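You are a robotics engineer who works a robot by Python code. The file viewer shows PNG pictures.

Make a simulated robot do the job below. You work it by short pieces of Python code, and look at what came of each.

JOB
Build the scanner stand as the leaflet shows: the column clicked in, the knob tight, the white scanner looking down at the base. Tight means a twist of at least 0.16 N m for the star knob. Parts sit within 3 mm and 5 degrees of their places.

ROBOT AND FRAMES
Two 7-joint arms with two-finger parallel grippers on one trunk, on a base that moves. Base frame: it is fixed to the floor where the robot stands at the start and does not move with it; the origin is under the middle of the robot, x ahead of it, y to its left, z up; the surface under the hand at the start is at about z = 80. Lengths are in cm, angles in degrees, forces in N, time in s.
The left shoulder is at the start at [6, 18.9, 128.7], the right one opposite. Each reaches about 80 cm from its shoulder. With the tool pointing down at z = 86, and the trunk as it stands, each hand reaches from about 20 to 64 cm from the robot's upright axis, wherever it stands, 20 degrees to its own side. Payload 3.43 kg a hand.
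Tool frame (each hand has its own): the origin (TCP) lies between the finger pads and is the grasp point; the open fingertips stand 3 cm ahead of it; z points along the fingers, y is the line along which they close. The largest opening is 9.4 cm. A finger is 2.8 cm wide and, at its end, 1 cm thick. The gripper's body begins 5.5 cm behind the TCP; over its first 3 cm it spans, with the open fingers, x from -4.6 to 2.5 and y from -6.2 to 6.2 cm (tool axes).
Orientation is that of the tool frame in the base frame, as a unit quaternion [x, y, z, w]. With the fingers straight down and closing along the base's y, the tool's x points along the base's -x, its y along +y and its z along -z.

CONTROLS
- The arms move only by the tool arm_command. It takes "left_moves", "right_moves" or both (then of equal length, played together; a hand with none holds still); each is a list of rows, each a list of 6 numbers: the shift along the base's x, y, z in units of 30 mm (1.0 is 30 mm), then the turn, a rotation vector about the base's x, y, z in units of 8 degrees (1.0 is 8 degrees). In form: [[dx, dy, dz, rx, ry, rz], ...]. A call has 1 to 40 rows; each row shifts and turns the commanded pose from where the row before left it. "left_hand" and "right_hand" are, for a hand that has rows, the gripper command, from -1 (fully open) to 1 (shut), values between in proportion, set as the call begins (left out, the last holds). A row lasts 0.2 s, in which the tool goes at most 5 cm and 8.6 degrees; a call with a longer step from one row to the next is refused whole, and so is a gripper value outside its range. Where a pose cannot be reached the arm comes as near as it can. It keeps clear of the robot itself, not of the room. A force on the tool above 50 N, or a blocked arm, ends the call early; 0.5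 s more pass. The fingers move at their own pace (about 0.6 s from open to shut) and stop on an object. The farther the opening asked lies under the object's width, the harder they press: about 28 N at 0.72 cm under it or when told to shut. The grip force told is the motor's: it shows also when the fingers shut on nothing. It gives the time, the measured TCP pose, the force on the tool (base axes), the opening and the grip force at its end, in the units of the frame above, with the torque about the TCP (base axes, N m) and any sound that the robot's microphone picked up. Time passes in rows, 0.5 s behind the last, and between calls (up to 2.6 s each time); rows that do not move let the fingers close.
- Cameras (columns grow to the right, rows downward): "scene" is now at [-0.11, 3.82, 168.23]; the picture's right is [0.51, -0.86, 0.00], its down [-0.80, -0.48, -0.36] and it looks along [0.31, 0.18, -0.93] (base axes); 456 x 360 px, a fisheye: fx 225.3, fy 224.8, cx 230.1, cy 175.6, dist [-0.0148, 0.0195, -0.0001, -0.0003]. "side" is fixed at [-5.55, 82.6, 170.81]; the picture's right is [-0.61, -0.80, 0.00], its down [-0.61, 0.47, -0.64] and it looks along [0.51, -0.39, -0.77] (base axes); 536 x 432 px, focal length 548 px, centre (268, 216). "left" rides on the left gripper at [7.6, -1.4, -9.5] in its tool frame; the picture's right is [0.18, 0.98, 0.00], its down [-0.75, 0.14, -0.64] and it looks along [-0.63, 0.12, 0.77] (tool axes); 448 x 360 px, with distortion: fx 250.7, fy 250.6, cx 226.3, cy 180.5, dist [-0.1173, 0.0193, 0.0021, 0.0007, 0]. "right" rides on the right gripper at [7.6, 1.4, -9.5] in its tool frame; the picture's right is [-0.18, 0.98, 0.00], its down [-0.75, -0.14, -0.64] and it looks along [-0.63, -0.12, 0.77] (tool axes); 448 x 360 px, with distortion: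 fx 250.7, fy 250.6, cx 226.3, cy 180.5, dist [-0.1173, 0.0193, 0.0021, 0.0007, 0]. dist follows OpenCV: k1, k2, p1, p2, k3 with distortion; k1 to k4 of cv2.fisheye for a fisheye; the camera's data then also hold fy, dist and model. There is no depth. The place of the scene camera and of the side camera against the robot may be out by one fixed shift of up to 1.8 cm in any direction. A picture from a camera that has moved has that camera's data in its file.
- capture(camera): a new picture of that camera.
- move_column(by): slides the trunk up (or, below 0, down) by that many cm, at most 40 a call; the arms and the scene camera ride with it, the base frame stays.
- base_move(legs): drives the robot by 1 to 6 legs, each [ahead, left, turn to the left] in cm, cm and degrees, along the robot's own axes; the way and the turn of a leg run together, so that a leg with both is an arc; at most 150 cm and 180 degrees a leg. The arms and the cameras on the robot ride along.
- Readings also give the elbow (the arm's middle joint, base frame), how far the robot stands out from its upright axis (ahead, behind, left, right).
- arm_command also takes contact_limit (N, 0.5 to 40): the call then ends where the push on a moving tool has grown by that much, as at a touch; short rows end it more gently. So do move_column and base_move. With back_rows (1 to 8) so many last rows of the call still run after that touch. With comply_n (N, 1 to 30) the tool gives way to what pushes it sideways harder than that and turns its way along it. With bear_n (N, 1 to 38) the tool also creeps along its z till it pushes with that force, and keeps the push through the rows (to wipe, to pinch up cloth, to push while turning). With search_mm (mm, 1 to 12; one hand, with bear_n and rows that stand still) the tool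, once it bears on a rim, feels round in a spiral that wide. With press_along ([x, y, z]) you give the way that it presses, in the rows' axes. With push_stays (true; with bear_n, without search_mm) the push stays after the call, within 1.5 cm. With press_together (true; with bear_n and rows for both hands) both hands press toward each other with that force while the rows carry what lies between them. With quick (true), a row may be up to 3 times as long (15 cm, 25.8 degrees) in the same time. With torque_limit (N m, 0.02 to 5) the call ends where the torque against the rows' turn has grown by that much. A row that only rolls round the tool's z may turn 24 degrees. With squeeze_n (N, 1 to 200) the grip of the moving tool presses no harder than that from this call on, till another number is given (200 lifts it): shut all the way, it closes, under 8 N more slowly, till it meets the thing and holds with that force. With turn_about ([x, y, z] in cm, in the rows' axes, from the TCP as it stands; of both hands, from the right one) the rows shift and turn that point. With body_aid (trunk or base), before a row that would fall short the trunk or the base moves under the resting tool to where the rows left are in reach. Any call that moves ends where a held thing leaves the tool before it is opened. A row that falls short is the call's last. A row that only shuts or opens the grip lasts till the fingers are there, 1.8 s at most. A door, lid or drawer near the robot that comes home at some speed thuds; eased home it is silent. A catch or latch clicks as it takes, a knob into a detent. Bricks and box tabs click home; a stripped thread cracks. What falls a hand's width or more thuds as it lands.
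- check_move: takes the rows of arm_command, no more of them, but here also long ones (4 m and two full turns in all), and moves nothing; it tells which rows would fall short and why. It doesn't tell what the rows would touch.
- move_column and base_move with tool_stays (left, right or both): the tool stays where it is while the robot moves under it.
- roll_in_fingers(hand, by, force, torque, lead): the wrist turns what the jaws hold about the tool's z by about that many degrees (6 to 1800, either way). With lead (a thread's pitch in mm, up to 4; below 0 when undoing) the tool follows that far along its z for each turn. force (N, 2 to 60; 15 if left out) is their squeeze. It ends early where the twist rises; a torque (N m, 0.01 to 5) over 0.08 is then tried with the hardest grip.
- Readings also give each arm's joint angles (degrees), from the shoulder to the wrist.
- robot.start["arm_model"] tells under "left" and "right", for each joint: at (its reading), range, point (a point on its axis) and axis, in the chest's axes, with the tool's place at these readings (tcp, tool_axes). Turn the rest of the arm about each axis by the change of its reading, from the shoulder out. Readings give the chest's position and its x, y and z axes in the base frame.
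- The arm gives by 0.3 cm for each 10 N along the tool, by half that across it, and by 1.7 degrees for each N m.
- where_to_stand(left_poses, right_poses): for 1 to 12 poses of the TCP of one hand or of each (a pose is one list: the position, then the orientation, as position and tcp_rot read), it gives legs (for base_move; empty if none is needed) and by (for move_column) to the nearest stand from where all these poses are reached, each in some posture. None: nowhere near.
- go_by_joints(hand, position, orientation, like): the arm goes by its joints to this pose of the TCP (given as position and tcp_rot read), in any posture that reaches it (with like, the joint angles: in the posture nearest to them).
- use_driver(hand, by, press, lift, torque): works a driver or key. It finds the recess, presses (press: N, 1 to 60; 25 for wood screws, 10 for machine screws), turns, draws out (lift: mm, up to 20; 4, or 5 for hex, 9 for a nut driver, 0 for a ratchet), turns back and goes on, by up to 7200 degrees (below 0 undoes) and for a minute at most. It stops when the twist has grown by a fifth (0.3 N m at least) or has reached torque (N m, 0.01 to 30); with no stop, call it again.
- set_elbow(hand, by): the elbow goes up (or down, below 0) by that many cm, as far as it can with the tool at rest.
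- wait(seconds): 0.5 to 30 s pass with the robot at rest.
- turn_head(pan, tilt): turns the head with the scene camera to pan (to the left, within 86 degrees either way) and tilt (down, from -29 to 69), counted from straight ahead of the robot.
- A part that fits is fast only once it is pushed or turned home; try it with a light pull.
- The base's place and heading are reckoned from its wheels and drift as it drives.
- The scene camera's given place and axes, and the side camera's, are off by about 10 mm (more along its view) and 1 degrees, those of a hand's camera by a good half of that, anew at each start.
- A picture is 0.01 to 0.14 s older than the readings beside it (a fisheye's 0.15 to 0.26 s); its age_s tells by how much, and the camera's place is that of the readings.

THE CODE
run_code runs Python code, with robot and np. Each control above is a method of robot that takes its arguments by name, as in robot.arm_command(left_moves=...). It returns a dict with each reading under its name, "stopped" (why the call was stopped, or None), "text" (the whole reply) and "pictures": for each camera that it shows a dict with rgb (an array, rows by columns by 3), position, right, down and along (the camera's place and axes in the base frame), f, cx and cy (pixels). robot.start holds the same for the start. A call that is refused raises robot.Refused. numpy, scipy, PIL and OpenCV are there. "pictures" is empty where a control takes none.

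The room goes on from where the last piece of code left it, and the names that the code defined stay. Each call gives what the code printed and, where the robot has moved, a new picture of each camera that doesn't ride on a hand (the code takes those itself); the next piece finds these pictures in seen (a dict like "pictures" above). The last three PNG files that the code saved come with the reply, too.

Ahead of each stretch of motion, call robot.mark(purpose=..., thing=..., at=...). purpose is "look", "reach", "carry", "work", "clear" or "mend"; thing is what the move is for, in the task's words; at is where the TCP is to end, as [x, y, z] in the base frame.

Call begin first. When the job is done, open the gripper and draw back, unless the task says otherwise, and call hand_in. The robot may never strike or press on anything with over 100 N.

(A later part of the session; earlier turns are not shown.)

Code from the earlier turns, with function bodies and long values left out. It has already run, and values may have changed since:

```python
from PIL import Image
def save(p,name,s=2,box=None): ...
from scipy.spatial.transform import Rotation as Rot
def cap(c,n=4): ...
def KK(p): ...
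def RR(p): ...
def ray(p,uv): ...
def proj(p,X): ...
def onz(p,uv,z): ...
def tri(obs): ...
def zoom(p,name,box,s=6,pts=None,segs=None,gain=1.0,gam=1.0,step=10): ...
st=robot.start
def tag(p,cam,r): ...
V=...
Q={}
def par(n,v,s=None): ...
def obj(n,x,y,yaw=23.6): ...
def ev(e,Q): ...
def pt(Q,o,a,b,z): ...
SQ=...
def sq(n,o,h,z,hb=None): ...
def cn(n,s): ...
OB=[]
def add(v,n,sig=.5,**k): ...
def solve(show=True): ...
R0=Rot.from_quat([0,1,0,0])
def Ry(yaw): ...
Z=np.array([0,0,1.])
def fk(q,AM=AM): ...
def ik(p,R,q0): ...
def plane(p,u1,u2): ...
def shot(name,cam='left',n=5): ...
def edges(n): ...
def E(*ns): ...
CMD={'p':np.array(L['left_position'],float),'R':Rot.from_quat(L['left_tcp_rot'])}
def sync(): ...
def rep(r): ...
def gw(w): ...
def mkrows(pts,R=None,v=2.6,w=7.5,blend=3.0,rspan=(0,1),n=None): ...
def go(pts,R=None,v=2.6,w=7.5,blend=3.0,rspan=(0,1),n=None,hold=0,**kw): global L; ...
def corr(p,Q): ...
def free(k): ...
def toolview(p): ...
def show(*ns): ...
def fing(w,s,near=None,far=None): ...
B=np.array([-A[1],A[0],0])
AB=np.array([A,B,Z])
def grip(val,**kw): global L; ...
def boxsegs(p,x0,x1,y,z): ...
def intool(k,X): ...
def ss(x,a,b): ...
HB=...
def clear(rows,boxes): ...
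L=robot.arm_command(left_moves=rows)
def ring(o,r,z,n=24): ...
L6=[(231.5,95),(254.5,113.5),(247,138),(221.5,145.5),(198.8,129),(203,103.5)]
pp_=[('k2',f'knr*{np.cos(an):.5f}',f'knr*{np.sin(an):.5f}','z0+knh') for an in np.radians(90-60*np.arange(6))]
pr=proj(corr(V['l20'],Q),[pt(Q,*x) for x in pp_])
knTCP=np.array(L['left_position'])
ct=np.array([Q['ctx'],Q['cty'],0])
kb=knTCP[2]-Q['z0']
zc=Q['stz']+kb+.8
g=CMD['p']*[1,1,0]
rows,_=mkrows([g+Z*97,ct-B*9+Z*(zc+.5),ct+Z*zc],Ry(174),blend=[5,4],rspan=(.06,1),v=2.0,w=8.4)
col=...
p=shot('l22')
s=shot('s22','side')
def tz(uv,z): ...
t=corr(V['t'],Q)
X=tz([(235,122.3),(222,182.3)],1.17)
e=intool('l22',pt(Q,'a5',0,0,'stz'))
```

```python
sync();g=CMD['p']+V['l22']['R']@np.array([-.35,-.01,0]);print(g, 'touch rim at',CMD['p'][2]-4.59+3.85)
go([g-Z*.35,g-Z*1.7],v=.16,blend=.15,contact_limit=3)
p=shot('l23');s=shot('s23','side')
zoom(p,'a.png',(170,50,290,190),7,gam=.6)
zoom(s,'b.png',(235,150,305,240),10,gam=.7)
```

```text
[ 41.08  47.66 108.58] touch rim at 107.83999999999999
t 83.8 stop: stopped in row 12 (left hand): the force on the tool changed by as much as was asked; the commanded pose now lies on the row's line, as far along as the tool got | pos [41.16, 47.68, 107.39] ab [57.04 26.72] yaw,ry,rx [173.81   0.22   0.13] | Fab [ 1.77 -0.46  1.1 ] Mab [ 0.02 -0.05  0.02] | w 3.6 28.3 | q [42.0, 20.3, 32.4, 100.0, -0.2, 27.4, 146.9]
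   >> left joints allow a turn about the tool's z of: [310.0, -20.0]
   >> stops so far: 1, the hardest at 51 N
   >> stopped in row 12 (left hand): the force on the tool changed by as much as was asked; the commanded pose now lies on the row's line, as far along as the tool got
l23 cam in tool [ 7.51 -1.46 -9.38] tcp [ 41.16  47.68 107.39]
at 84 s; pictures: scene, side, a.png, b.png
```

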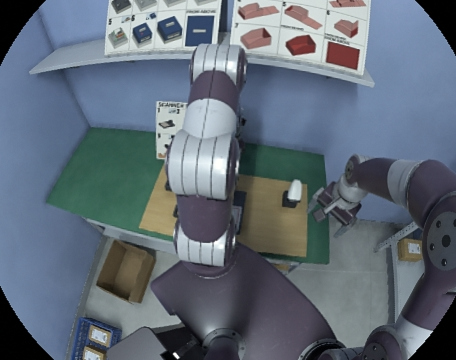

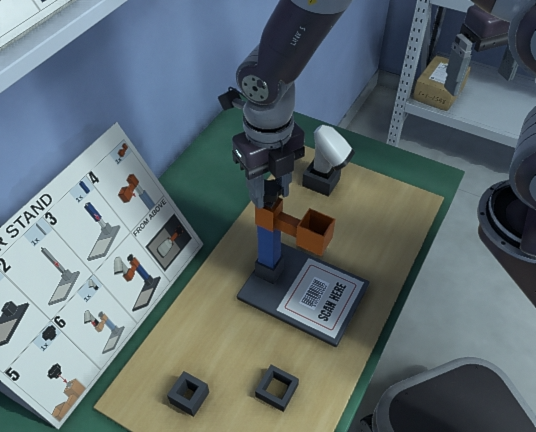

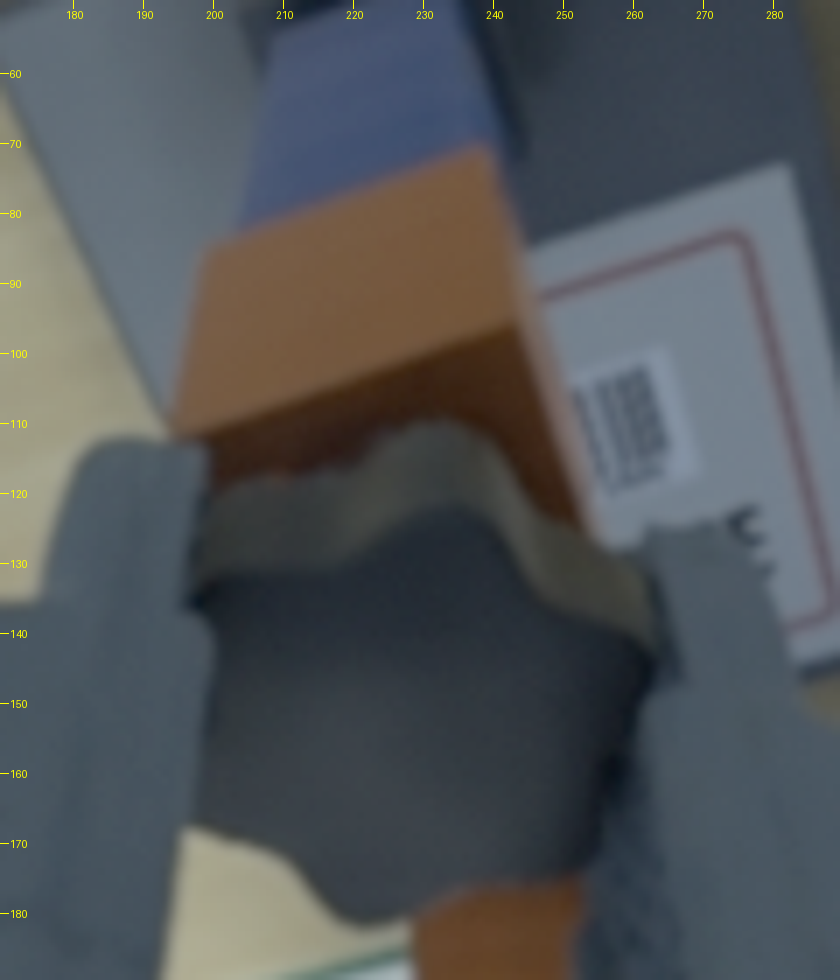

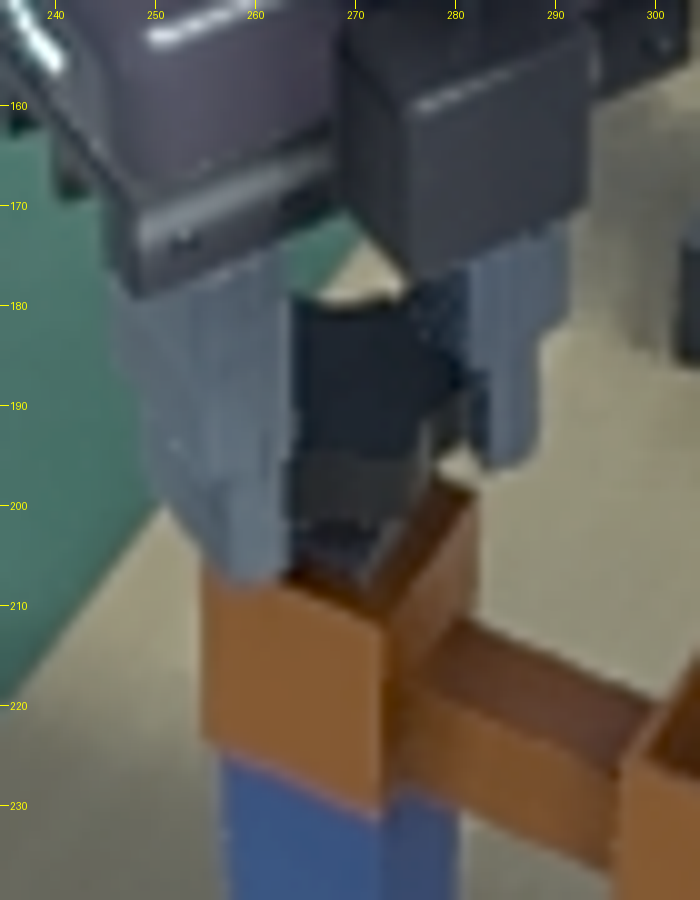

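```python
robot.mark(purpose='work',thing='star knob',at=[41.2,47.7,106.6])
def roll(deg,step=20,**kw):
    global L
    n=int(np.ceil(abs(deg)/step));rows=[[0,0,0,0,0,-deg/n/8]]*n
    L=robot.arm_command(left_moves=rows,**kw);rep(L);sync()
ta=(V['l23']['R']@np.array([.08,.02,0])).round(3).tolist()
try: roll(300,15,bear_n=4,torque_limit=.15,turn_about=ta)
except robot.Refused as ex: print('refused',ex)
p=shot('l24');s=shot('s24','side')
zoom(p,'a.png',(140,20,320,200),5,gam=.6)
zoom(s,'b.png',(235,150,345,290),7,gam=.7)
```

```text
t 88.3 stop: None | pos [41.12, 47.68, 107.17] ab [57.   26.73] yaw,ry,rx [-126.26   -0.05   -0.36] | Fab [ 0.32 -2.22  6.  ] Mab [0.01 0.02 0.05] | w 3.6 27.8 | q [42.1, 20.3, 33.1, 99.4, 0.6, 27.4, -153.9]
   >> left joints allow a turn about the tool's z of: [10.0, -320.0]
   >> stops so far: 1, the hardest at 51 N
l24 cam in tool [ 7.61 -1.39 -9.57] tcp [ 41.12  47.68 107.17]
at 88 s; pictures: scene, side, a.png, b.png
```

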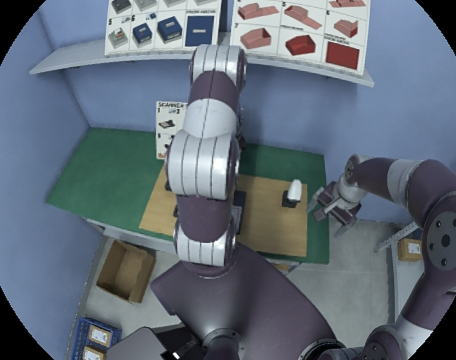

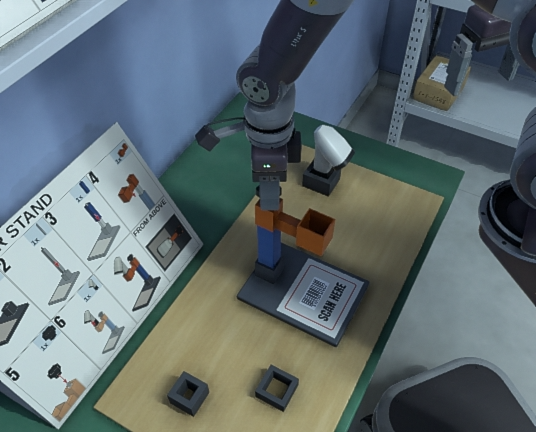

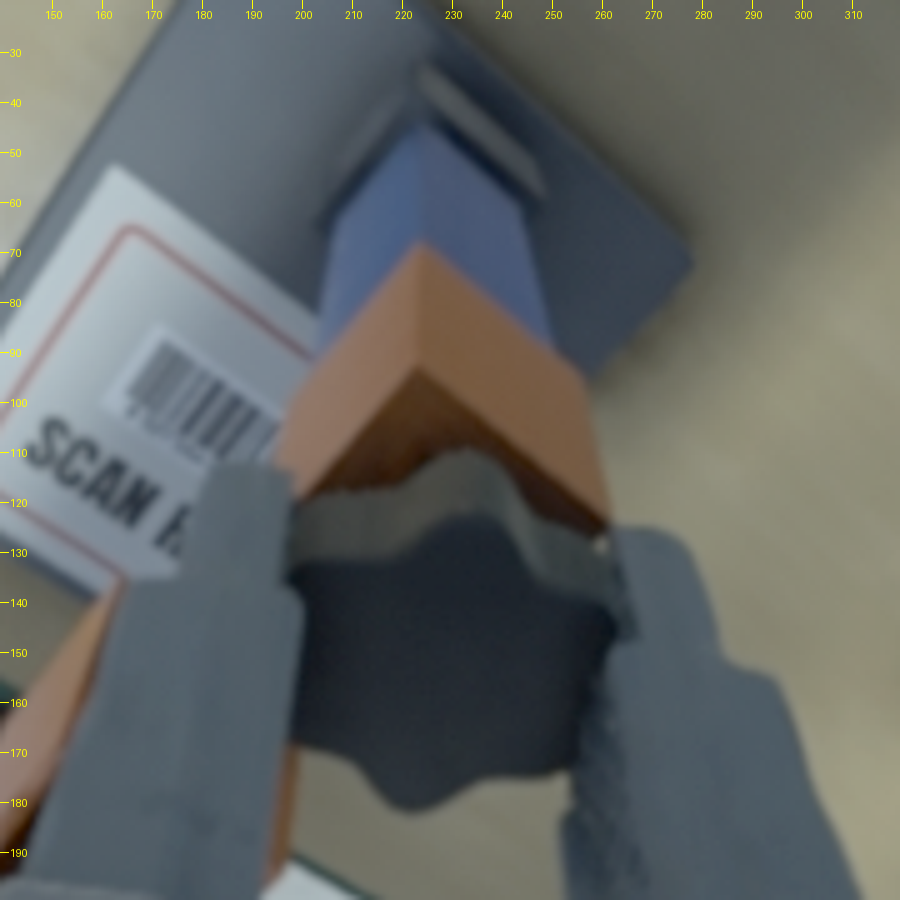

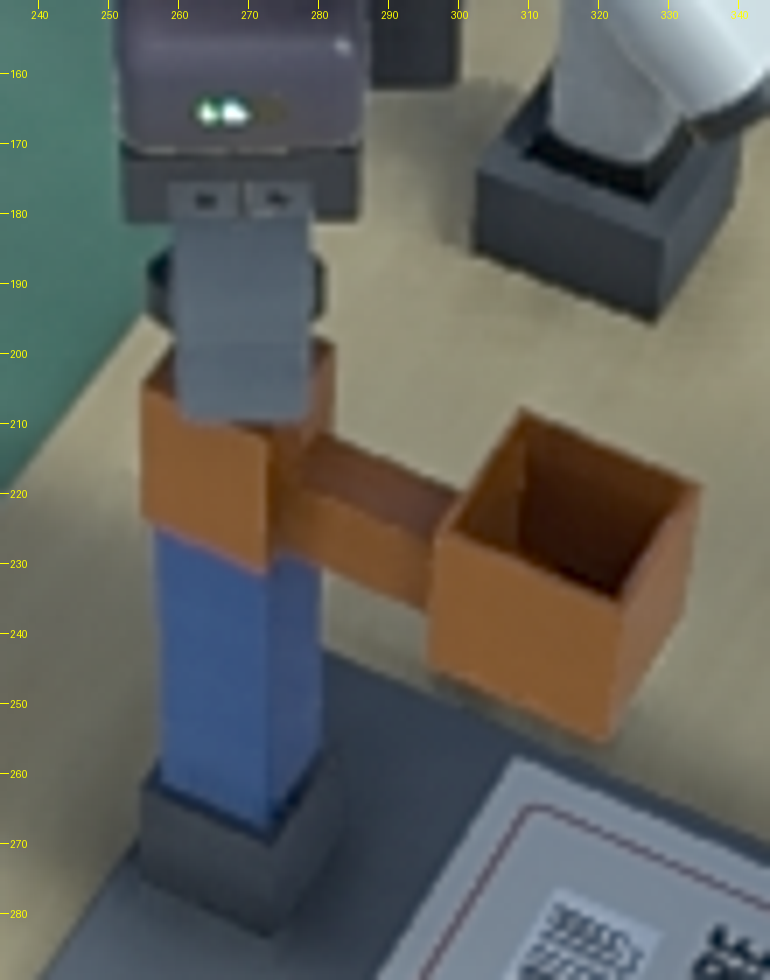

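```python
SK=[]
def stroke(i,deg=300,step=15,tl=.1,dz=0):
    global L
    grip(gw(5.0))
    n=13;L=robot.arm_command(left_moves=[[0,0,0,0,0,300/n/8]]*n);rep(L);sync()
    assert not L['stopped']
    SK.append((shot(f'k{i}',n=3),shot(f'ks{i}','side',n=3)))
    grip(1,squeeze_n=10)
    assert 3.4<L['left_grip_width']<4.1 and not L['stopped']
    roll(deg,step,bear_n=3,torque_limit=tl)
stroke(1)
p=shot('l25');s=shot('s25','side')
ims=[np.array(zoom(V[k],None,(180,50,280,190),4,gam=.6)) for k in('l23','k1','l24','l25')];Image.fromarray(np.hstack(ims)).save('a.png')
ims=[np.array(zoom(V[k],None,(245,165,295,240),8,gam=.6)) for k in('s23','ks1','s24','s25')];Image.fromarray(np.hstack(ims)).save('b.png')
```

```text
t 89.3 stop: None | pos [41.1, 47.71, 107.18] ab [57.   26.77] yaw,ry,rx [-126.25    0.1    -0.31] | Fab [-0.08  0.8  -0.4 ] Mab [ 0.    0.   -0.02] | w 5.0 0.1 | q [42.0, 20.3, 33.0, 99.2, 0.5, 27.6, -153.8]
   >> left_mean force: [-0.71, -0.33, 0.29]
   >> right_mean force: [-0.44, -0.49, 0.41]
   >> left joints allow a turn about the tool's z of: [10.0, -320.0]
   >> stops so far: 1, the hardest at 51 N
t 92.5 stop: None | pos [41.11, 47.64, 107.02] ab [56.98 26.7 ] yaw,ry,rx [174.27   0.24  -0.22] | Fab [ 0.27 -0.12 -1.5 ] Mab [ 0.    0.   -0.03] | w 5.0 0.1 | q [41.9, 20.1, 33.4, 99.3, 0.0, 27.3, 147.1]
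   >> left joints allow a turn about the tool's z of: [320.0, -20.0]
   >> stops so far: 1, the hardest at 51 N
k1 cam in tool [ 7.57 -1.52 -9.64] tcp [ 41.11  47.64 107.02]
t 93.9 stop: None | pos [41.06, 47.77, 107.09] ab [56.99 26.84] yaw,ry,rx [173.93   0.36  -0.21] | Fab [ 0.8   1.29 -0.2 ] Mab [ 0.01 -0.04  0.02] | w 3.66 7.7 | q [42.0, 20.3, 33.3, 99.1, 0.0, 27.5, 146.8]
   >> left_mean force: [0.78, 0.75, 0.22]
   >> right_mean force: [-0.31, -0.05, -0.01]
   >> left joints allow a turn about the tool's z of: [320.0, -20.0]
   >> stops so far: 1, the hardest at 51 N
t 98.4 stop: None | pos [41.08, 47.74, 106.88] ab [56.99 26.8 ] yaw,ry,rx [-126.1    -0.16   -0.31] | Fab [ 1.87 -0.73  3.5 ] Mab [-0.06 -0.01  0.02] | w 3.64 8.3 | q [42.1, 20.2, 33.7, 99.3, 0.6, 26.6, -154.0]
   >> left joints allow a turn about the tool's z of: [10.0, -320.0]
   >> stops so far: 1, the hardest at 51 N
l25 cam in tool [ 7.53 -1.39 -9.48] tcp [ 41.08  47.74 106.88]
at 98 s; pictures: scene, side, a.png, b.png
```

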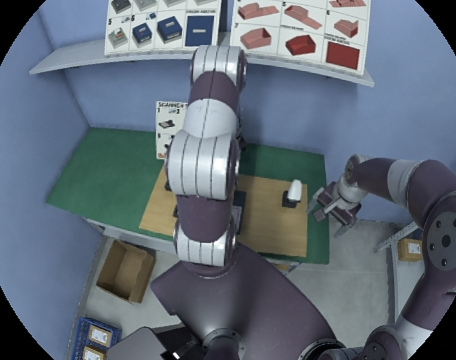

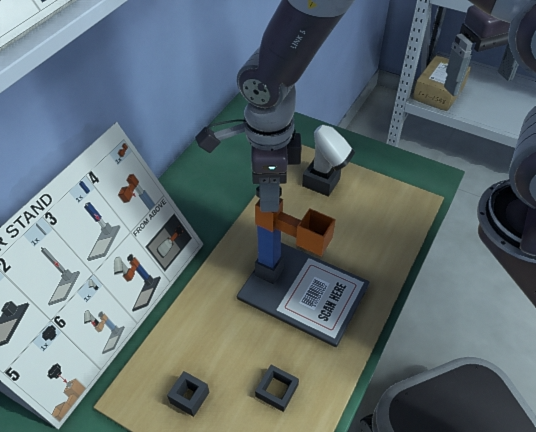

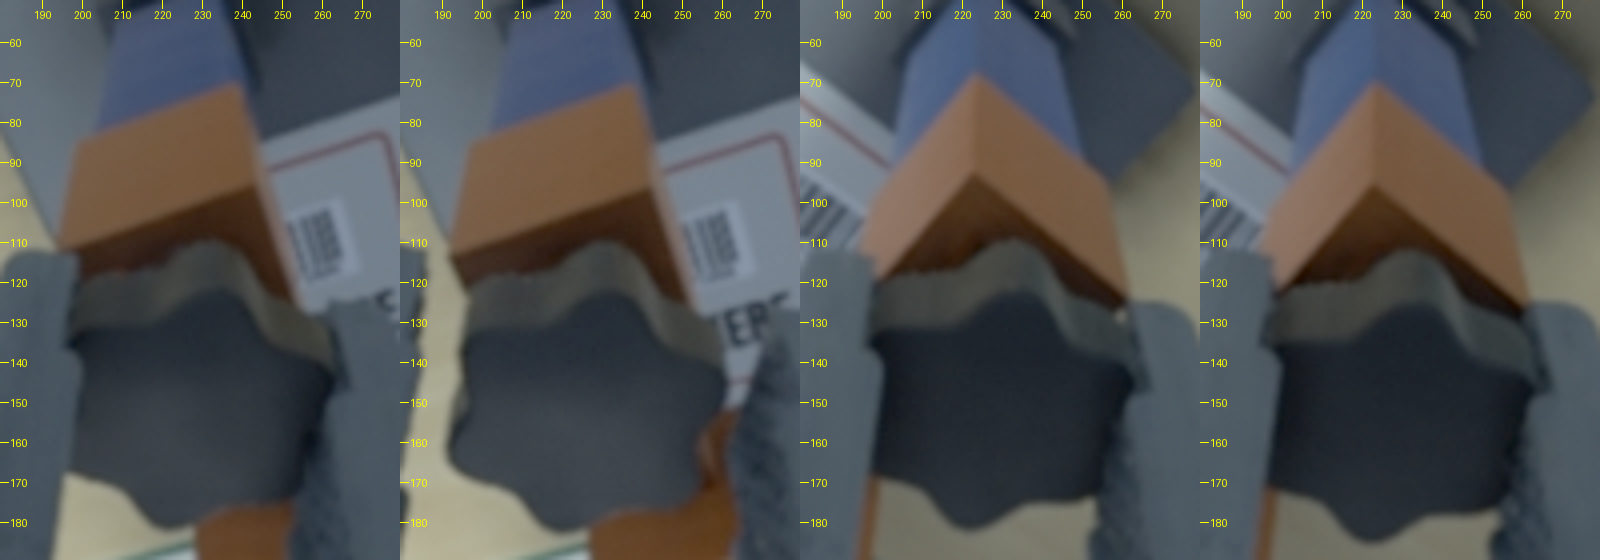

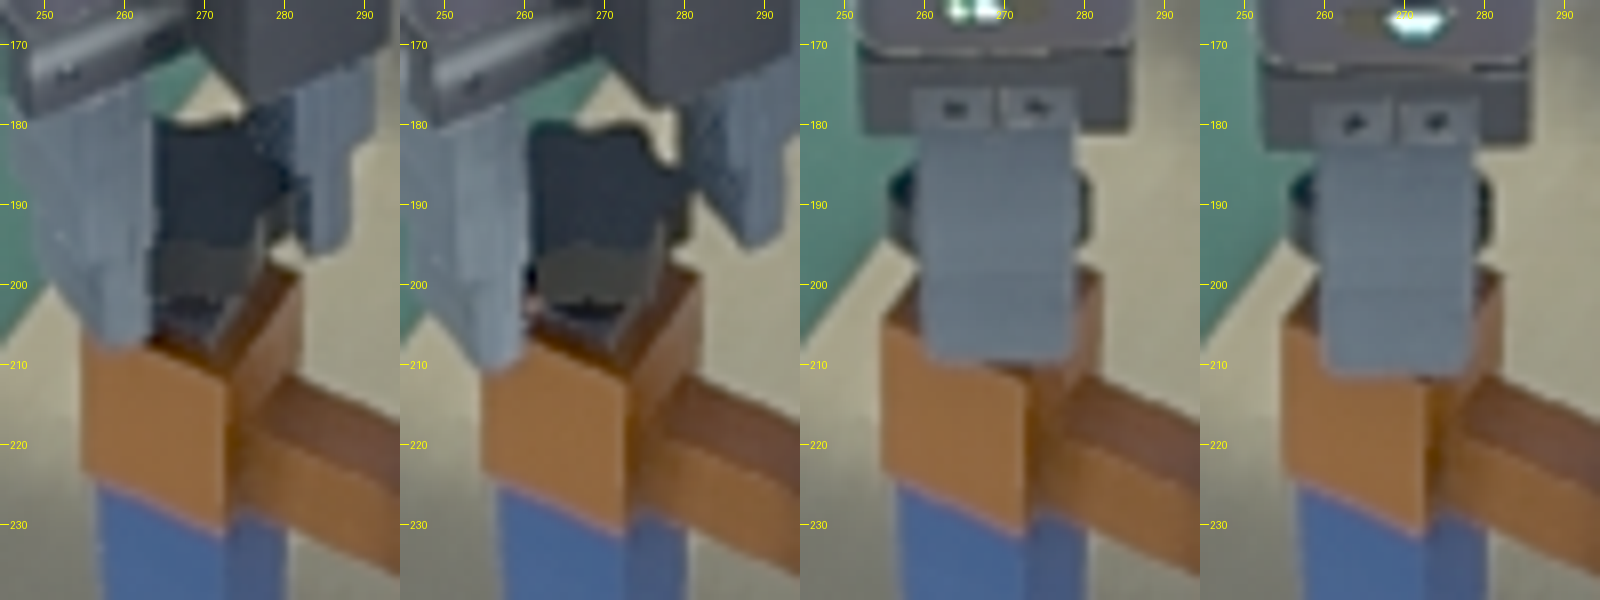

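```python
def ktop(k):
    im=V[k]['rgb'].astype(float).mean(2)[:,266:273].mean(1);hi=im[177:179].max();lo=im[188];th=(hi+lo)/2
    i=next(i for i in range(178,190) if im[i]>=th>im[i+1]);return i+(im[i]-th)/(im[i]-im[i+1])
def stroke(i,deg=300,step=15,tl=.1,dz=.2):
    global L
    n=13;L=robot.arm_command(left_moves=[[0]*6]*3+[[0,0,0,0,0,300/n/8]]*n+[[0,0,dz/3,0,0,0]],left_hand=gw(5.0));rep(L);sync()
    assert not L['stopped']
    shot(f'k{i}',n=3);shot(f'ks{i}','side',n=4)
    grip(1,squeeze_n=10)
    assert 3.4<L['left_grip_width']<4.1 and not L['stopped']
    roll(deg,step,bear_n=2,torque_limit=tl)
for i in(2,3):
    stroke(i,dz=.25 if i==2 else .15)
    if L['stopped'] or 'heard' in L['text']: break
p=shot('l26');s=shot('s26','side')
ks=[k for k in('ks1','ks2','ks3') if k in V]
try: print([ktop(k) for k in ks])
except Exception as ex: print(ex)
ims=[np.array(zoom(V[k.replace('s','')],None,(180,50,280,190),4,gam=.6)) for k in ks+['l26']];Image.fromarray(np.hstack(ims)).save('a.png')
ims=[np.array(zoom(V[k],None,(245,165,295,240),8,gam=.6)) for k in ks+['s26']];Image.fromarray(np.hstack(ims)).save('b.png')
```

```text
t 103.2 stop: None | pos [41.12, 47.54, 106.99] ab [56.95 26.61] yaw,ry,rx [174.27   0.36  -0.33] | Fab [-0.48  0.65  0.2 ] Mab [ 0.02  0.04 -0.02] | w 4.95 0.0 | q [41.9, 20.2, 33.8, 98.9, 0.1, 27.5, 147.1]
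   >> left joints allow a turn about the tool's z of: [320.0, -20.0]
   >> stops so far: 1, the hardest at 51 N
k2 cam in tool [ 7.57 -1.42 -9.51] tcp [ 41.12  47.54 106.99]
t 104.7 stop: None | pos [41.05, 47.71, 106.92] ab [56.95 26.79] yaw,ry,rx [173.93   0.23  -0.1 ] | Fab [0.9  1.02 2.  ] Mab [-0.01 -0.04  0.03] | w 3.65 8.1 | q [42.0, 20.0, 33.8, 99.0, -0.1, 27.3, 146.9]
   >> left_mean force: [0.32, 0.9, 0.15]
   >> right_mean force: [-0.03, 0.05, 0.11]
   >> left joints allow a turn about the tool's z of: [320.0, -20.0]
   >> stops so far: 1, the hardest at 51 N
t 109.2 stop: None | pos [41.12, 47.7, 106.85] ab [57.01 26.75] yaw,ry,rx [-126.     -0.11   -0.46] | Fab [ 2.32 -1.91 -0.3 ] Mab [ 0.02 -0.08  0.06] | w 3.65 8.2 | q [42.2, 20.0, 34.1, 98.9, 1.0, 26.9, -154.2]
   >> left joints allow a turn about the tool's z of: [10.0, -320.0]
   >> stops so far: 1, the hardest at 51 N
t 113.3 stop: None | pos [41.0, 47.63, 106.97] ab [56.87 26.74] yaw,ry,rx [174.38   0.12  -0.11] | Fab [-1.28  0.57  0.7 ] Mab [-0.01 -0.02  0.01] | w 4.93 0.1 | q [42.0, 19.7, 34.3, 99.0, 0.1, 27.0, 147.1]
   >> left joints allow a turn about the tool's z of: [320.0, -20.0]
   >> stops so far: 1, the hardest at 51 N
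k3 cam in tool [ 7.57 -1.42 -9.49] tcp [ 41.    47.63 106.97]
t 114.8 stop: None | pos [41.06, 47.65, 106.98] ab [56.94 26.73] yaw,ry,rx [173.93   0.13  -0.22] | Fab [1.58 1.81 1.  ] Mab [ 0.   -0.02 -0.03] | w 3.66 8.5 | q [42.0, 19.9, 34.2, 98.8, 0.1, 27.3, 146.7]
   >> left_mean force: [0.41, 0.96, 0.23]
   >> right_mean force: [-0.05, -0.06, -0.17]
   >> left joints allow a turn about the tool's z of: [320.0, -20.0]
   >> stops so far: 1, the hardest at 51 N
t 119.3 stop: None | pos [41.07, 47.8, 106.82] ab [57.01 26.86] yaw,ry,rx [-126.26   -0.26   -0.25] | Fab [ 3.26 -0.8   2.5 ] Mab [ 0.03 -0.01  0.04] | w 3.66 8.2 | q [42.1, 19.8, 34.6, 98.8, 0.8, 26.6, -154.2]
   >> left joints allow a turn about the tool's z of: [10.0, -320.0]
   >> stops so far: 1, the hardest at 51 N
l26 cam in tool [ 7.57 -1.24 -9.45] tcp [ 41.07  47.8  106.82]
[np.float64(180.12814895947426), np.float64(180.62379182156133), np.float64(181.04886363636365)]
at 119 s; pictures: scene, side, a.png, b.png
```

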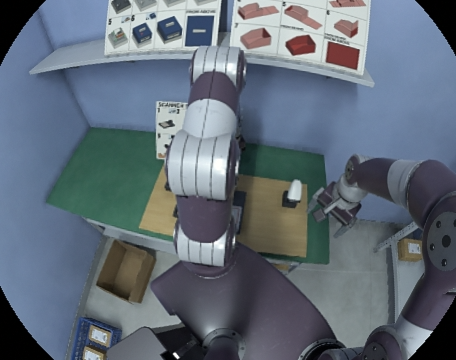

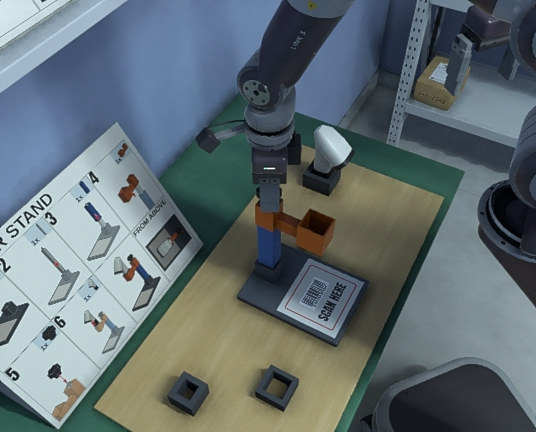

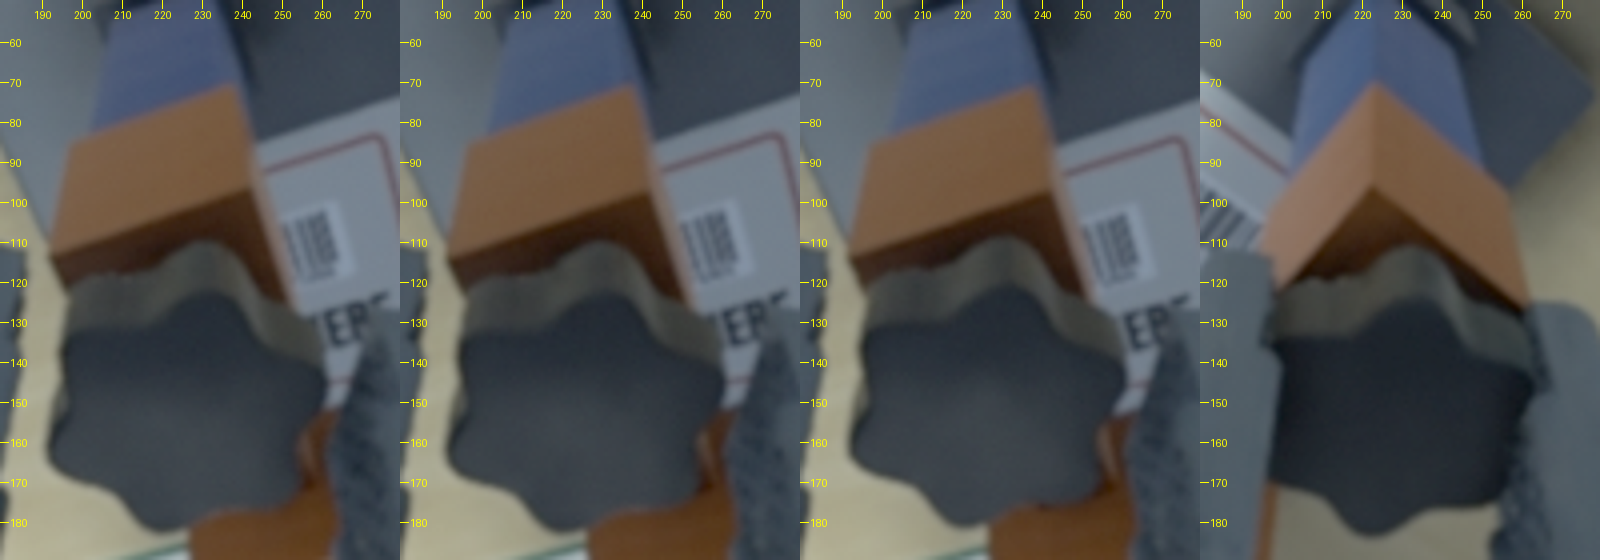

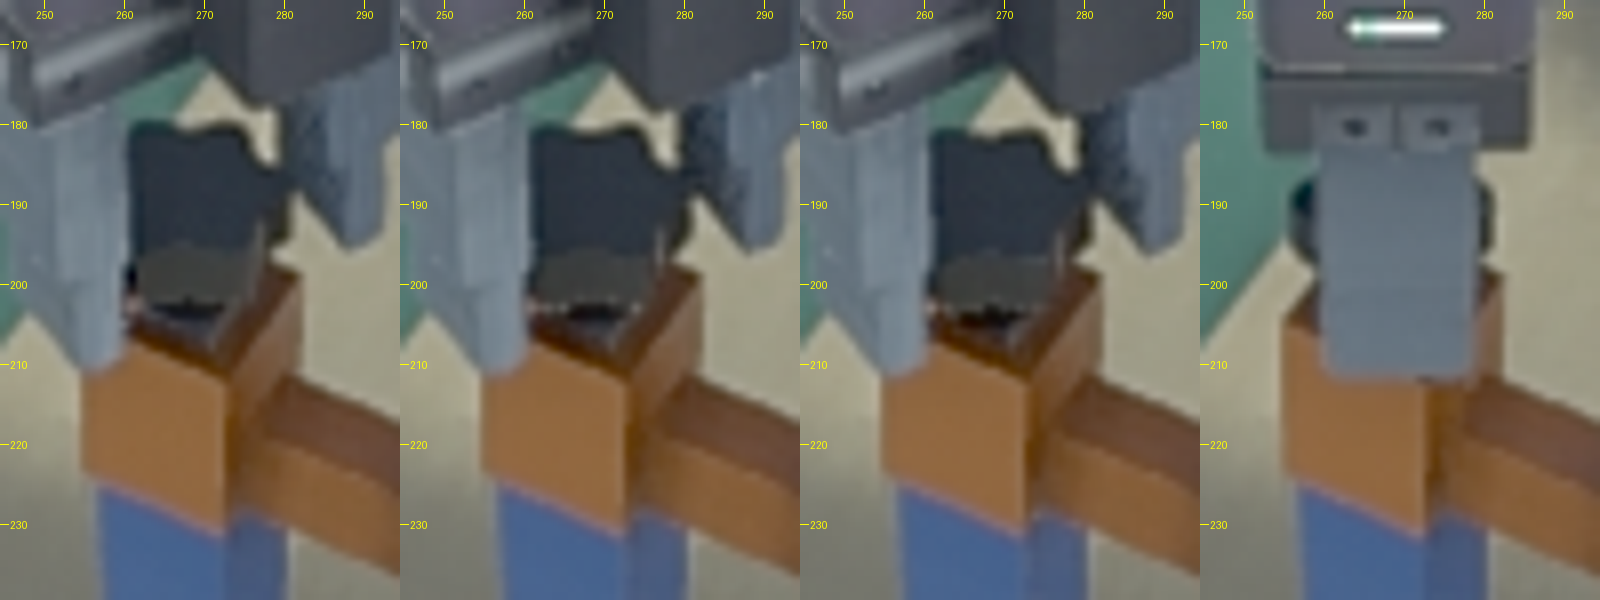

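```python
def rep(r):
    R=Rot.from_quat(r['left_tcp_rot']);e=(R*R0.inv()).as_euler('zyx',degrees=True)
    print('t',r['time_s'],'| pos',r['left_position'],'ab',(AB@r['left_position'])[:2],'yaw,ry,rx',e,'| Fab',AB@r['left_ft_force'],'Mab',AB@r['left_moment'],'| w',r['left_grip_width'],r['left_gripper_force'])
    for ln in r['text'].split('\n'):
        if ln.split(':')[0] not in st.keys() and not ln.startswith(('left joints allow','right_mean','stops so far: 1,')): print('   >>',ln)
def stroke(i,deg=300,step=15,tl=.1,dz=.1):
    global L
    d=(np.array([41.13,47.76,0])-CMD['p'])*[.7,.7,0]+Z*dz
    n=13;L=robot.arm_command(left_moves=[[0]*6]*3+[[0,0,0,0,0,(174-(CMD['R']*R0.inv()).as_euler('zyx',degrees=True)[0])/n/8]]*n+[list(d/3)+[0,0,0]],left_hand=gw(5.0));rep(L);sync()
    assert not L['stopped']
    shot(f'k{i}',n=3);shot(f'ks{i}','side',n=4)
    grip(1,squeeze_n=10)
    assert 3.4<L['left_grip_width']<4.1 and not L['stopped']
    roll(deg,step,bear_n=2,torque_limit=tl)
for i in(4,5,6,7):
    stroke(i,step=15 if i<6 else 12)
    if L['stopped'] or 'heard' in L['text'] or L['left_moment'][2]>.11: break
p=shot('l27');s=shot('s27','side')
ks=[k for k in V if k.startswith('ks')]
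try: print(np.array([ktop(k) for k in ks]))
except Exception as ex: print(ex)
ims=[np.array(zoom(V[k.replace('s','')],None,(180,50,280,190),4,gam=.6)) for k in ks[-3:]+['l27']];Image.fromarray(np.hstack(ims)).save('a.png')
ims=[np.array(zoom(V[k],None,(245,165,295,240),8,gam=.6)) for k in ks[-3:]+['s27']];Image.fromarray(np.hstack(ims)).save('b.png')
```

```text
t 124.2 | pos [41.04, 47.76, 106.84] ab [56.96 26.84] yaw,ry,rx [174.5    0.12  -0.11] | Fab [-0.86  0.28 -0.2 ] Mab [ 0.   -0.04  0.03] | w 4.95 0.1
k4 cam in tool [ 7.72 -1.26 -9.45] tcp [ 41.04  47.76 106.84]
t 125.7 | pos [41.12, 47.64, 106.74] ab [56.99 26.7 ] yaw,ry,rx [174.61   0.35  -0.21] | Fab [1.12 3.   0.2 ] Mab [-0.01 -0.07 -0.02] | w 3.63 7.8
   >> left_mean force: [-0.03, 1.51, 0.01]
t 129.5 | pos [41.24, 47.67, 106.57] ab [57.11 26.68] yaw,ry,rx [-50.16  -0.42  -0.19] | Fab [ 0.58  0.07 -0.4 ] Mab [-0.01 -0.03 -0.15] | w 3.66 7.9
   >> stopped in row 17 (left hand): the torque grew by the amount asked; the commanded pose is now the measured one
l27 cam in tool [ 7.57 -1.46 -9.57] tcp [ 41.24  47.67 106.57]
[180.13 180.62 181.05 181.62]
at 130 s; pictures: scene, side, a.png, b.png
```

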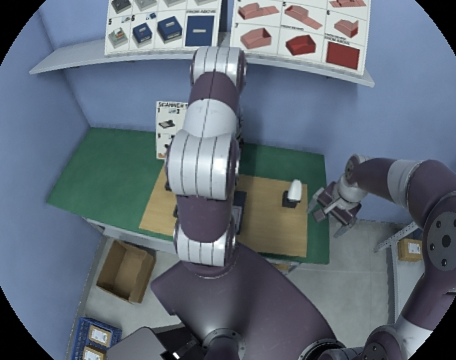

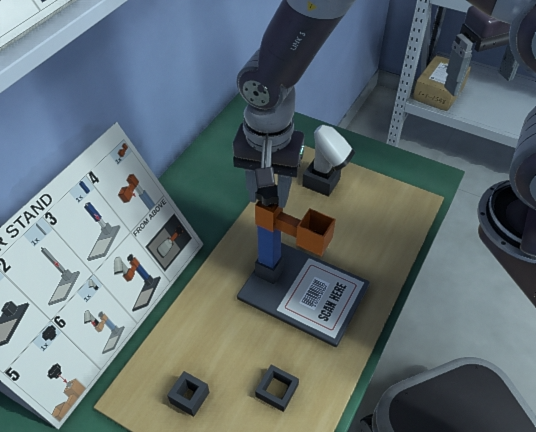

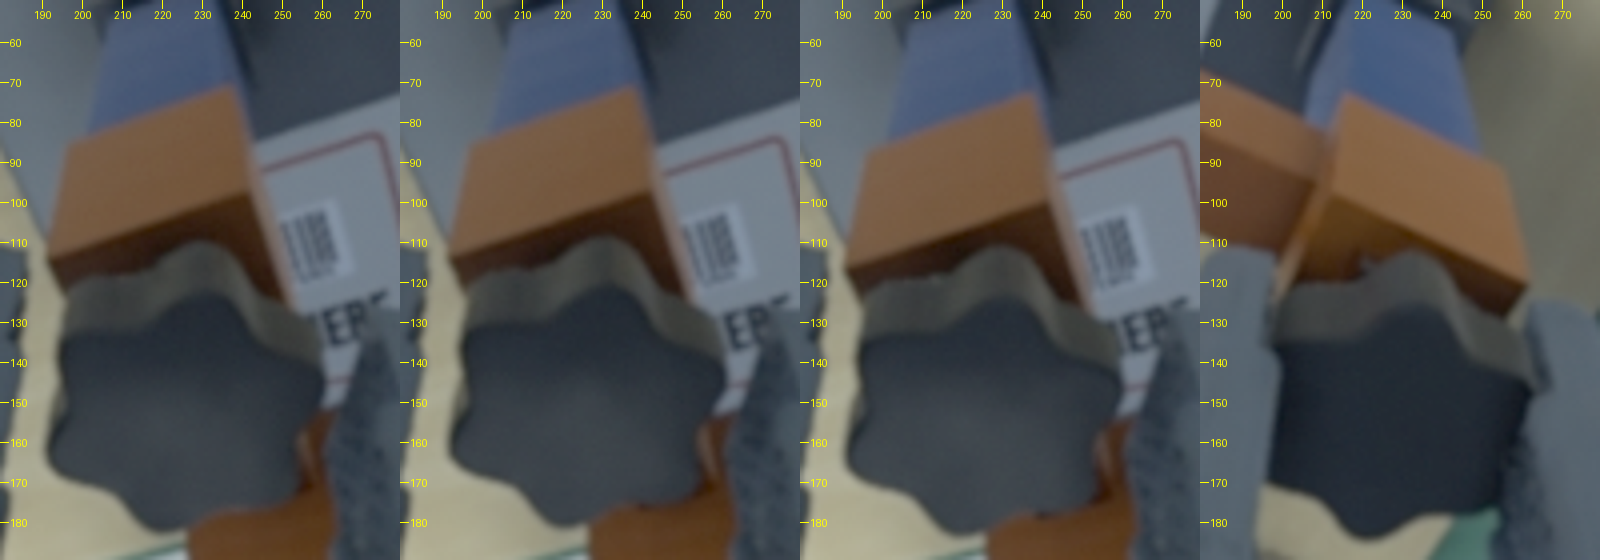

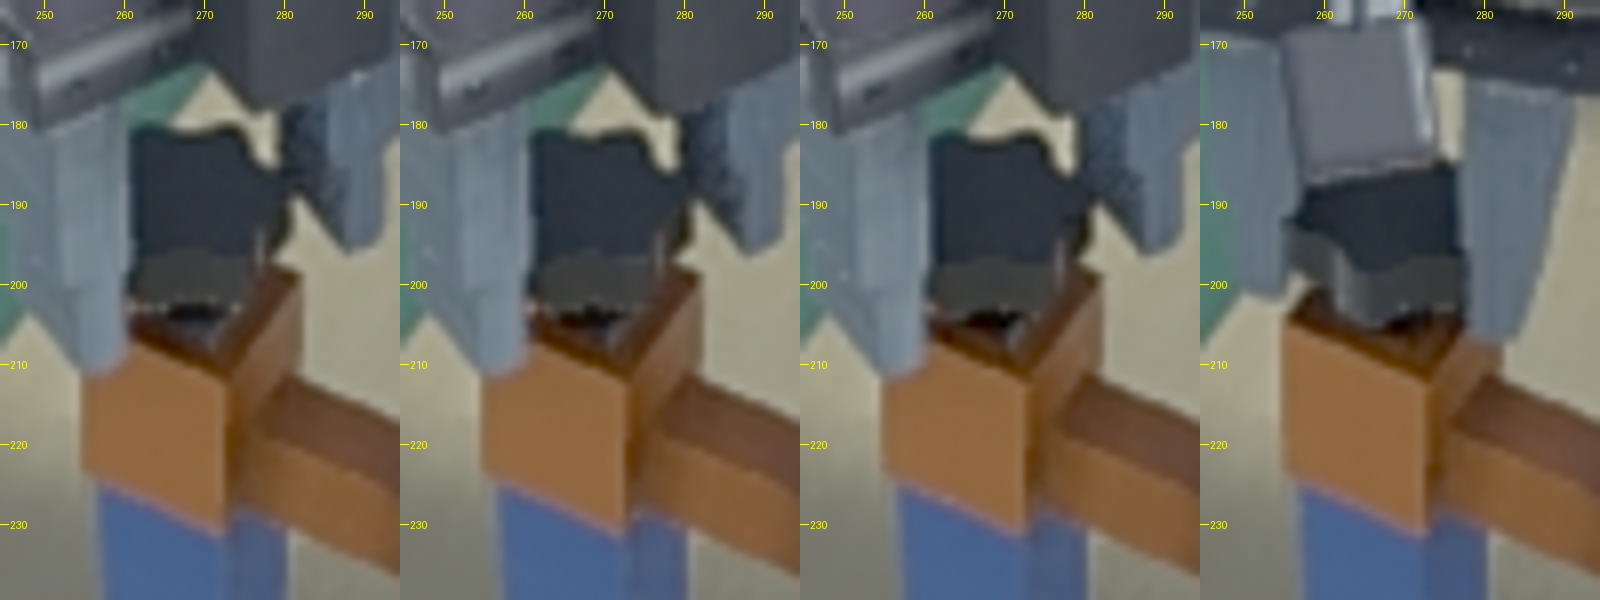

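```python
L=robot.arm_command(left_moves=[[0]*6]*2+[[0,0,0,0,0,-1.5/8]]*8+[[0]*6]*2,left_hand=1,squeeze_n=200,torque_limit=.45);rep(L);sync()
print(L['text'])
p=shot('l28');s=shot('s28','side')
ims=[np.array(zoom(V[k],None,(150,20,300,190),5,gam=.6)) for k in ['l27','l28']];Image.fromarray(np.hstack(ims)).save('a.png')
zoom(corr(s,Q),'b.png',(225,150,380,360),5,gam=.7,segs=E('label','cupT5'))
```

```text
t 132.8 | pos [41.23, 47.67, 106.57] ab [57.1  26.68] yaw,ry,rx [-61.59  -0.49  -0.29] | Fab [1.03 0.09 1.  ] Mab [-0.01 -0.14  0.28] | w 3.6 26.7
   >> left_mean force: [0.36, -0.02, 0.61]
time_s: 132.8
left_position: [41.23, 47.67, 106.57]
left_tcp_rot: [0.512, 0.859, 0.0, 0.005]
left_ft_force: [0.9, 0.5, 1.0]
left_mean force: [0.36, -0.02, 0.61]
left_moment: [0.05, -0.13, 0.28]
left_grip_width: 3.6
left_gripper_force: 26.7
left_joint angles: [42.1, 20.0, 34.8, 98.5, 1.1, 26.3, -89.9]
left_elbow: [27.48, 40.72, 149.99]
right_position: [33.33, 11.01, 117.21]
right_tcp_rot: [0.13, 0.992, 0.0, -0.001]
right_ft_force: [0.5, 0.5, 0.5]
right_mean force: [-0.01, 0.03, 0.02]
right_moment: [0.0, -0.02, 0.03]
right_grip_width: 9.39
right_gripper_force: 0.0
right_joint angles: [-40.3, 18.9, 13.1, 105.3, 0.0, 42.8, 40.4]
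right_elbow: [14.23, 1.72, 155.3]
left joints allow a turn about the tool's z of: [80.0, -260.0]
trunk travel left (down, up): [-85.9, 13.1]
robot x, y, heading: [-1.33, 14.5, -14.7]
stands out: [40.1, 25.1, 49.9, 27.9]
chest position: [-1.37, 14.76, 128.66]
chest axes: [[0.9665, -0.2565, -0.0012], [0.2565, 0.9665, -0.0015], [0.0015, 0.0011, 1.0]]
head pan, tilt: [48.0, 54.9]
stops so far: 1, the hardest at 51 N
l28 cam in tool [ 7.63 -1.4  -9.54] tcp [ 41.23  47.67 106.57]
at 133 s; pictures: scene, side, a.png, b.png
```

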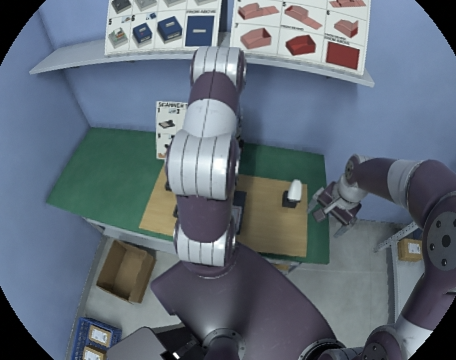

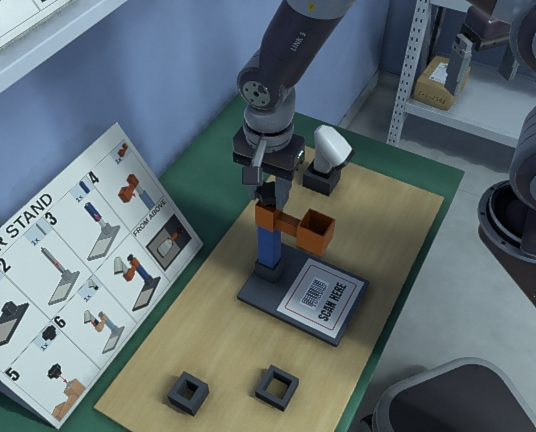

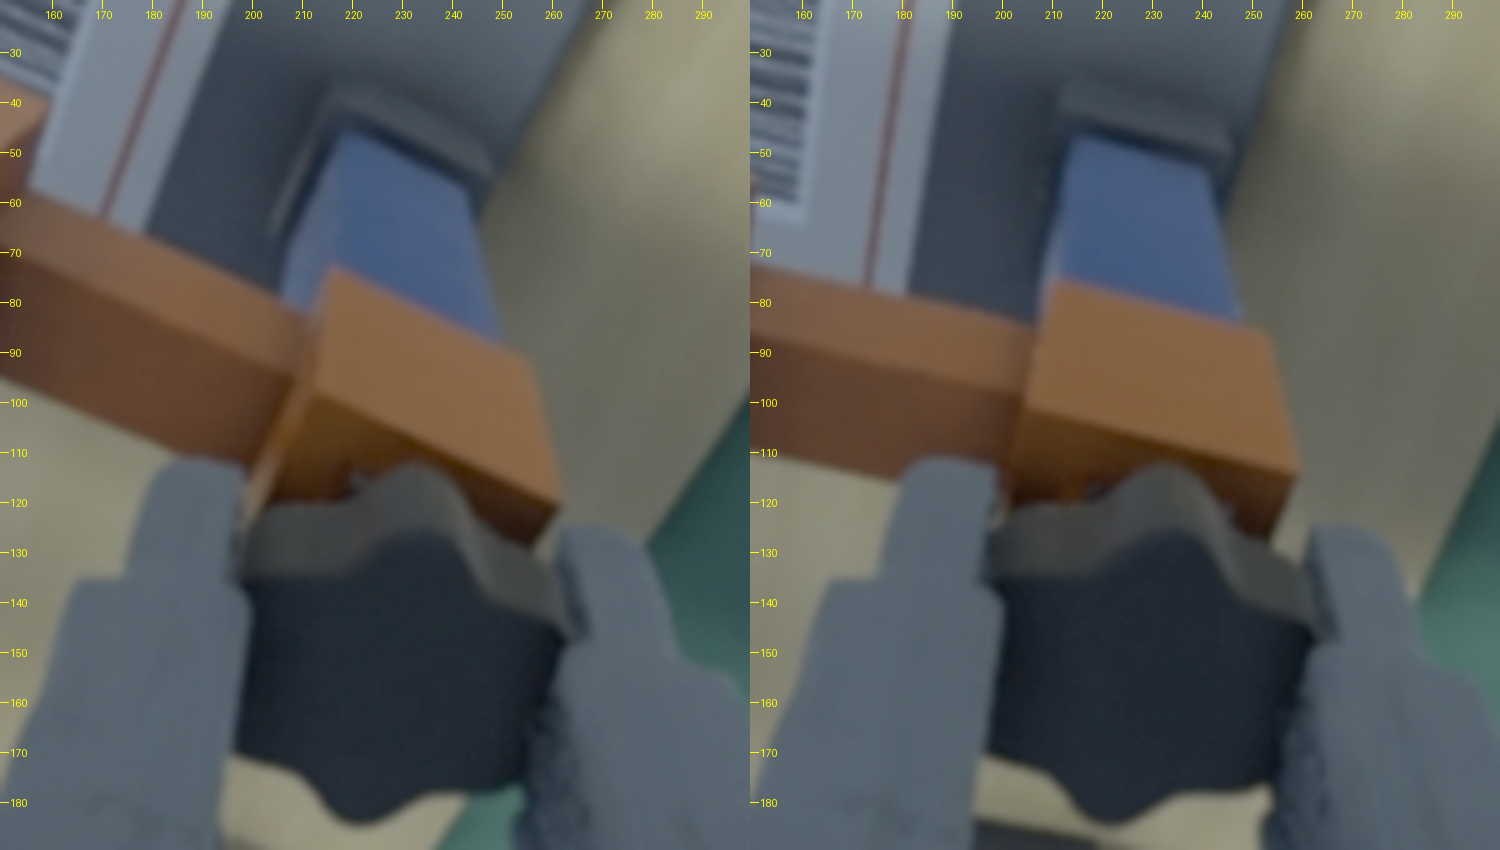

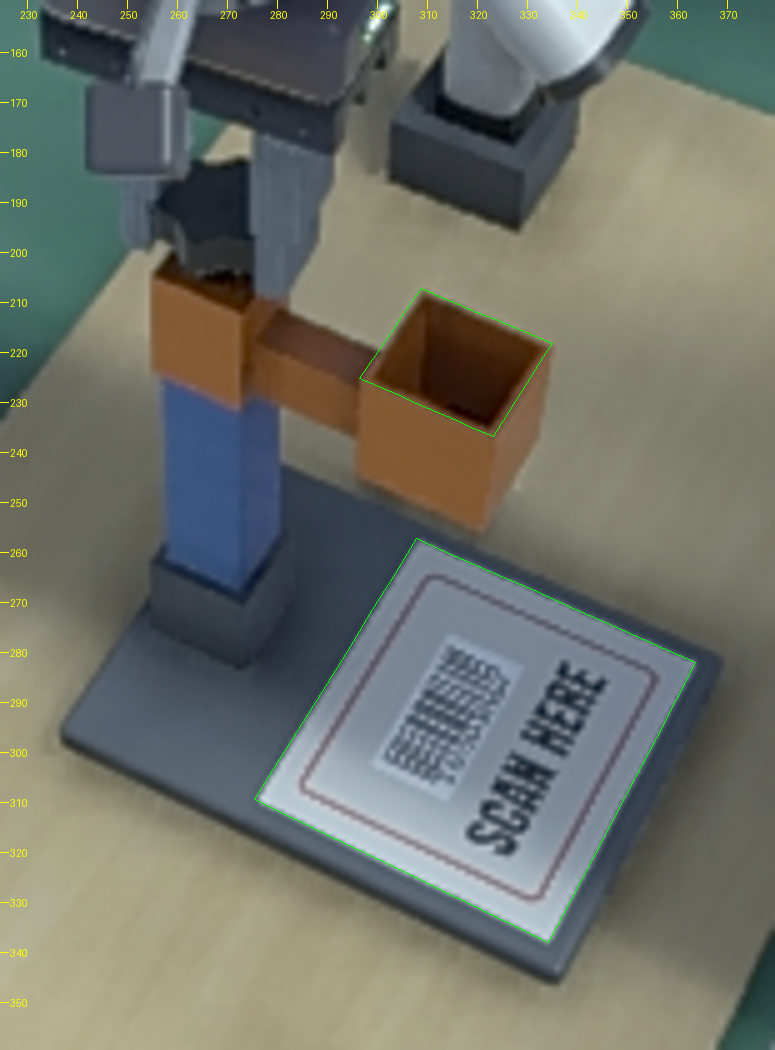

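```python
scp=pt(Q,'sc',0,0,'z0+8');print(AB@scp,Q['scw'],Q['sch'])
ims=[]
for k in V:
    if V[k]['cam'] in('left','right') and k!='t':
        q=corr(V[k],Q);c=RR(q)@(scp-q['position'])
        if c[2]>0 and abs(c[0]/c[2])<1.2:
            u,v=proj(q,scp)[0]
            if -10<u<458 and -10<v<270: print(k,round(u),round(v))
def grid(q):
    sg=[]
    for a in(-6,-3,0,3): sg.append((pt(Q,'sc',a,0,'z0+4'),pt(Q,'sc',a,0,'z0+14')))
    for z in(4,6,8,10,12,14): sg.append((pt(Q,'sc',-6,0,f'z0+{z}'),pt(Q,'sc',3,0,f'z0+{z}')))
    return sg
c28=shot('c28','scene',8)
a=np.array(zoom(corr(V['s0'],Q),None,(295,115,365,200),10,gam=1.2));b=np.array(zoom(corr(V['s28'],Q),None,(295,115,365,200),10,gam=1.,segs=grid(0)))
Image.fromarray(np.hstack([a,b])).save('a.png')
rr_=tag(cap('right'),'right',L);V['r28']=rr_
zoom(corr(rr_,Q),'b.png',(224,0,448,240),4,gam=.9,step=20,segs=grid(0))
zoom(corr(c28,Q),'c.png',(270,165,320,215),14,gam=1,segs=grid(0))
```

```text
[59.23 -0.37 88.88] 24.03553966947617 3.8909662472372912
l0 19 245
r0 339 147
l1 13 239
l9 -5 53
l12 39 39
l18 253 219
l19 258 247
l24 368 177
l25 369 179
l26 368 179
l27 167 222
l28 198 227
at 133 s; pictures: a.png, b.png, c.png
```

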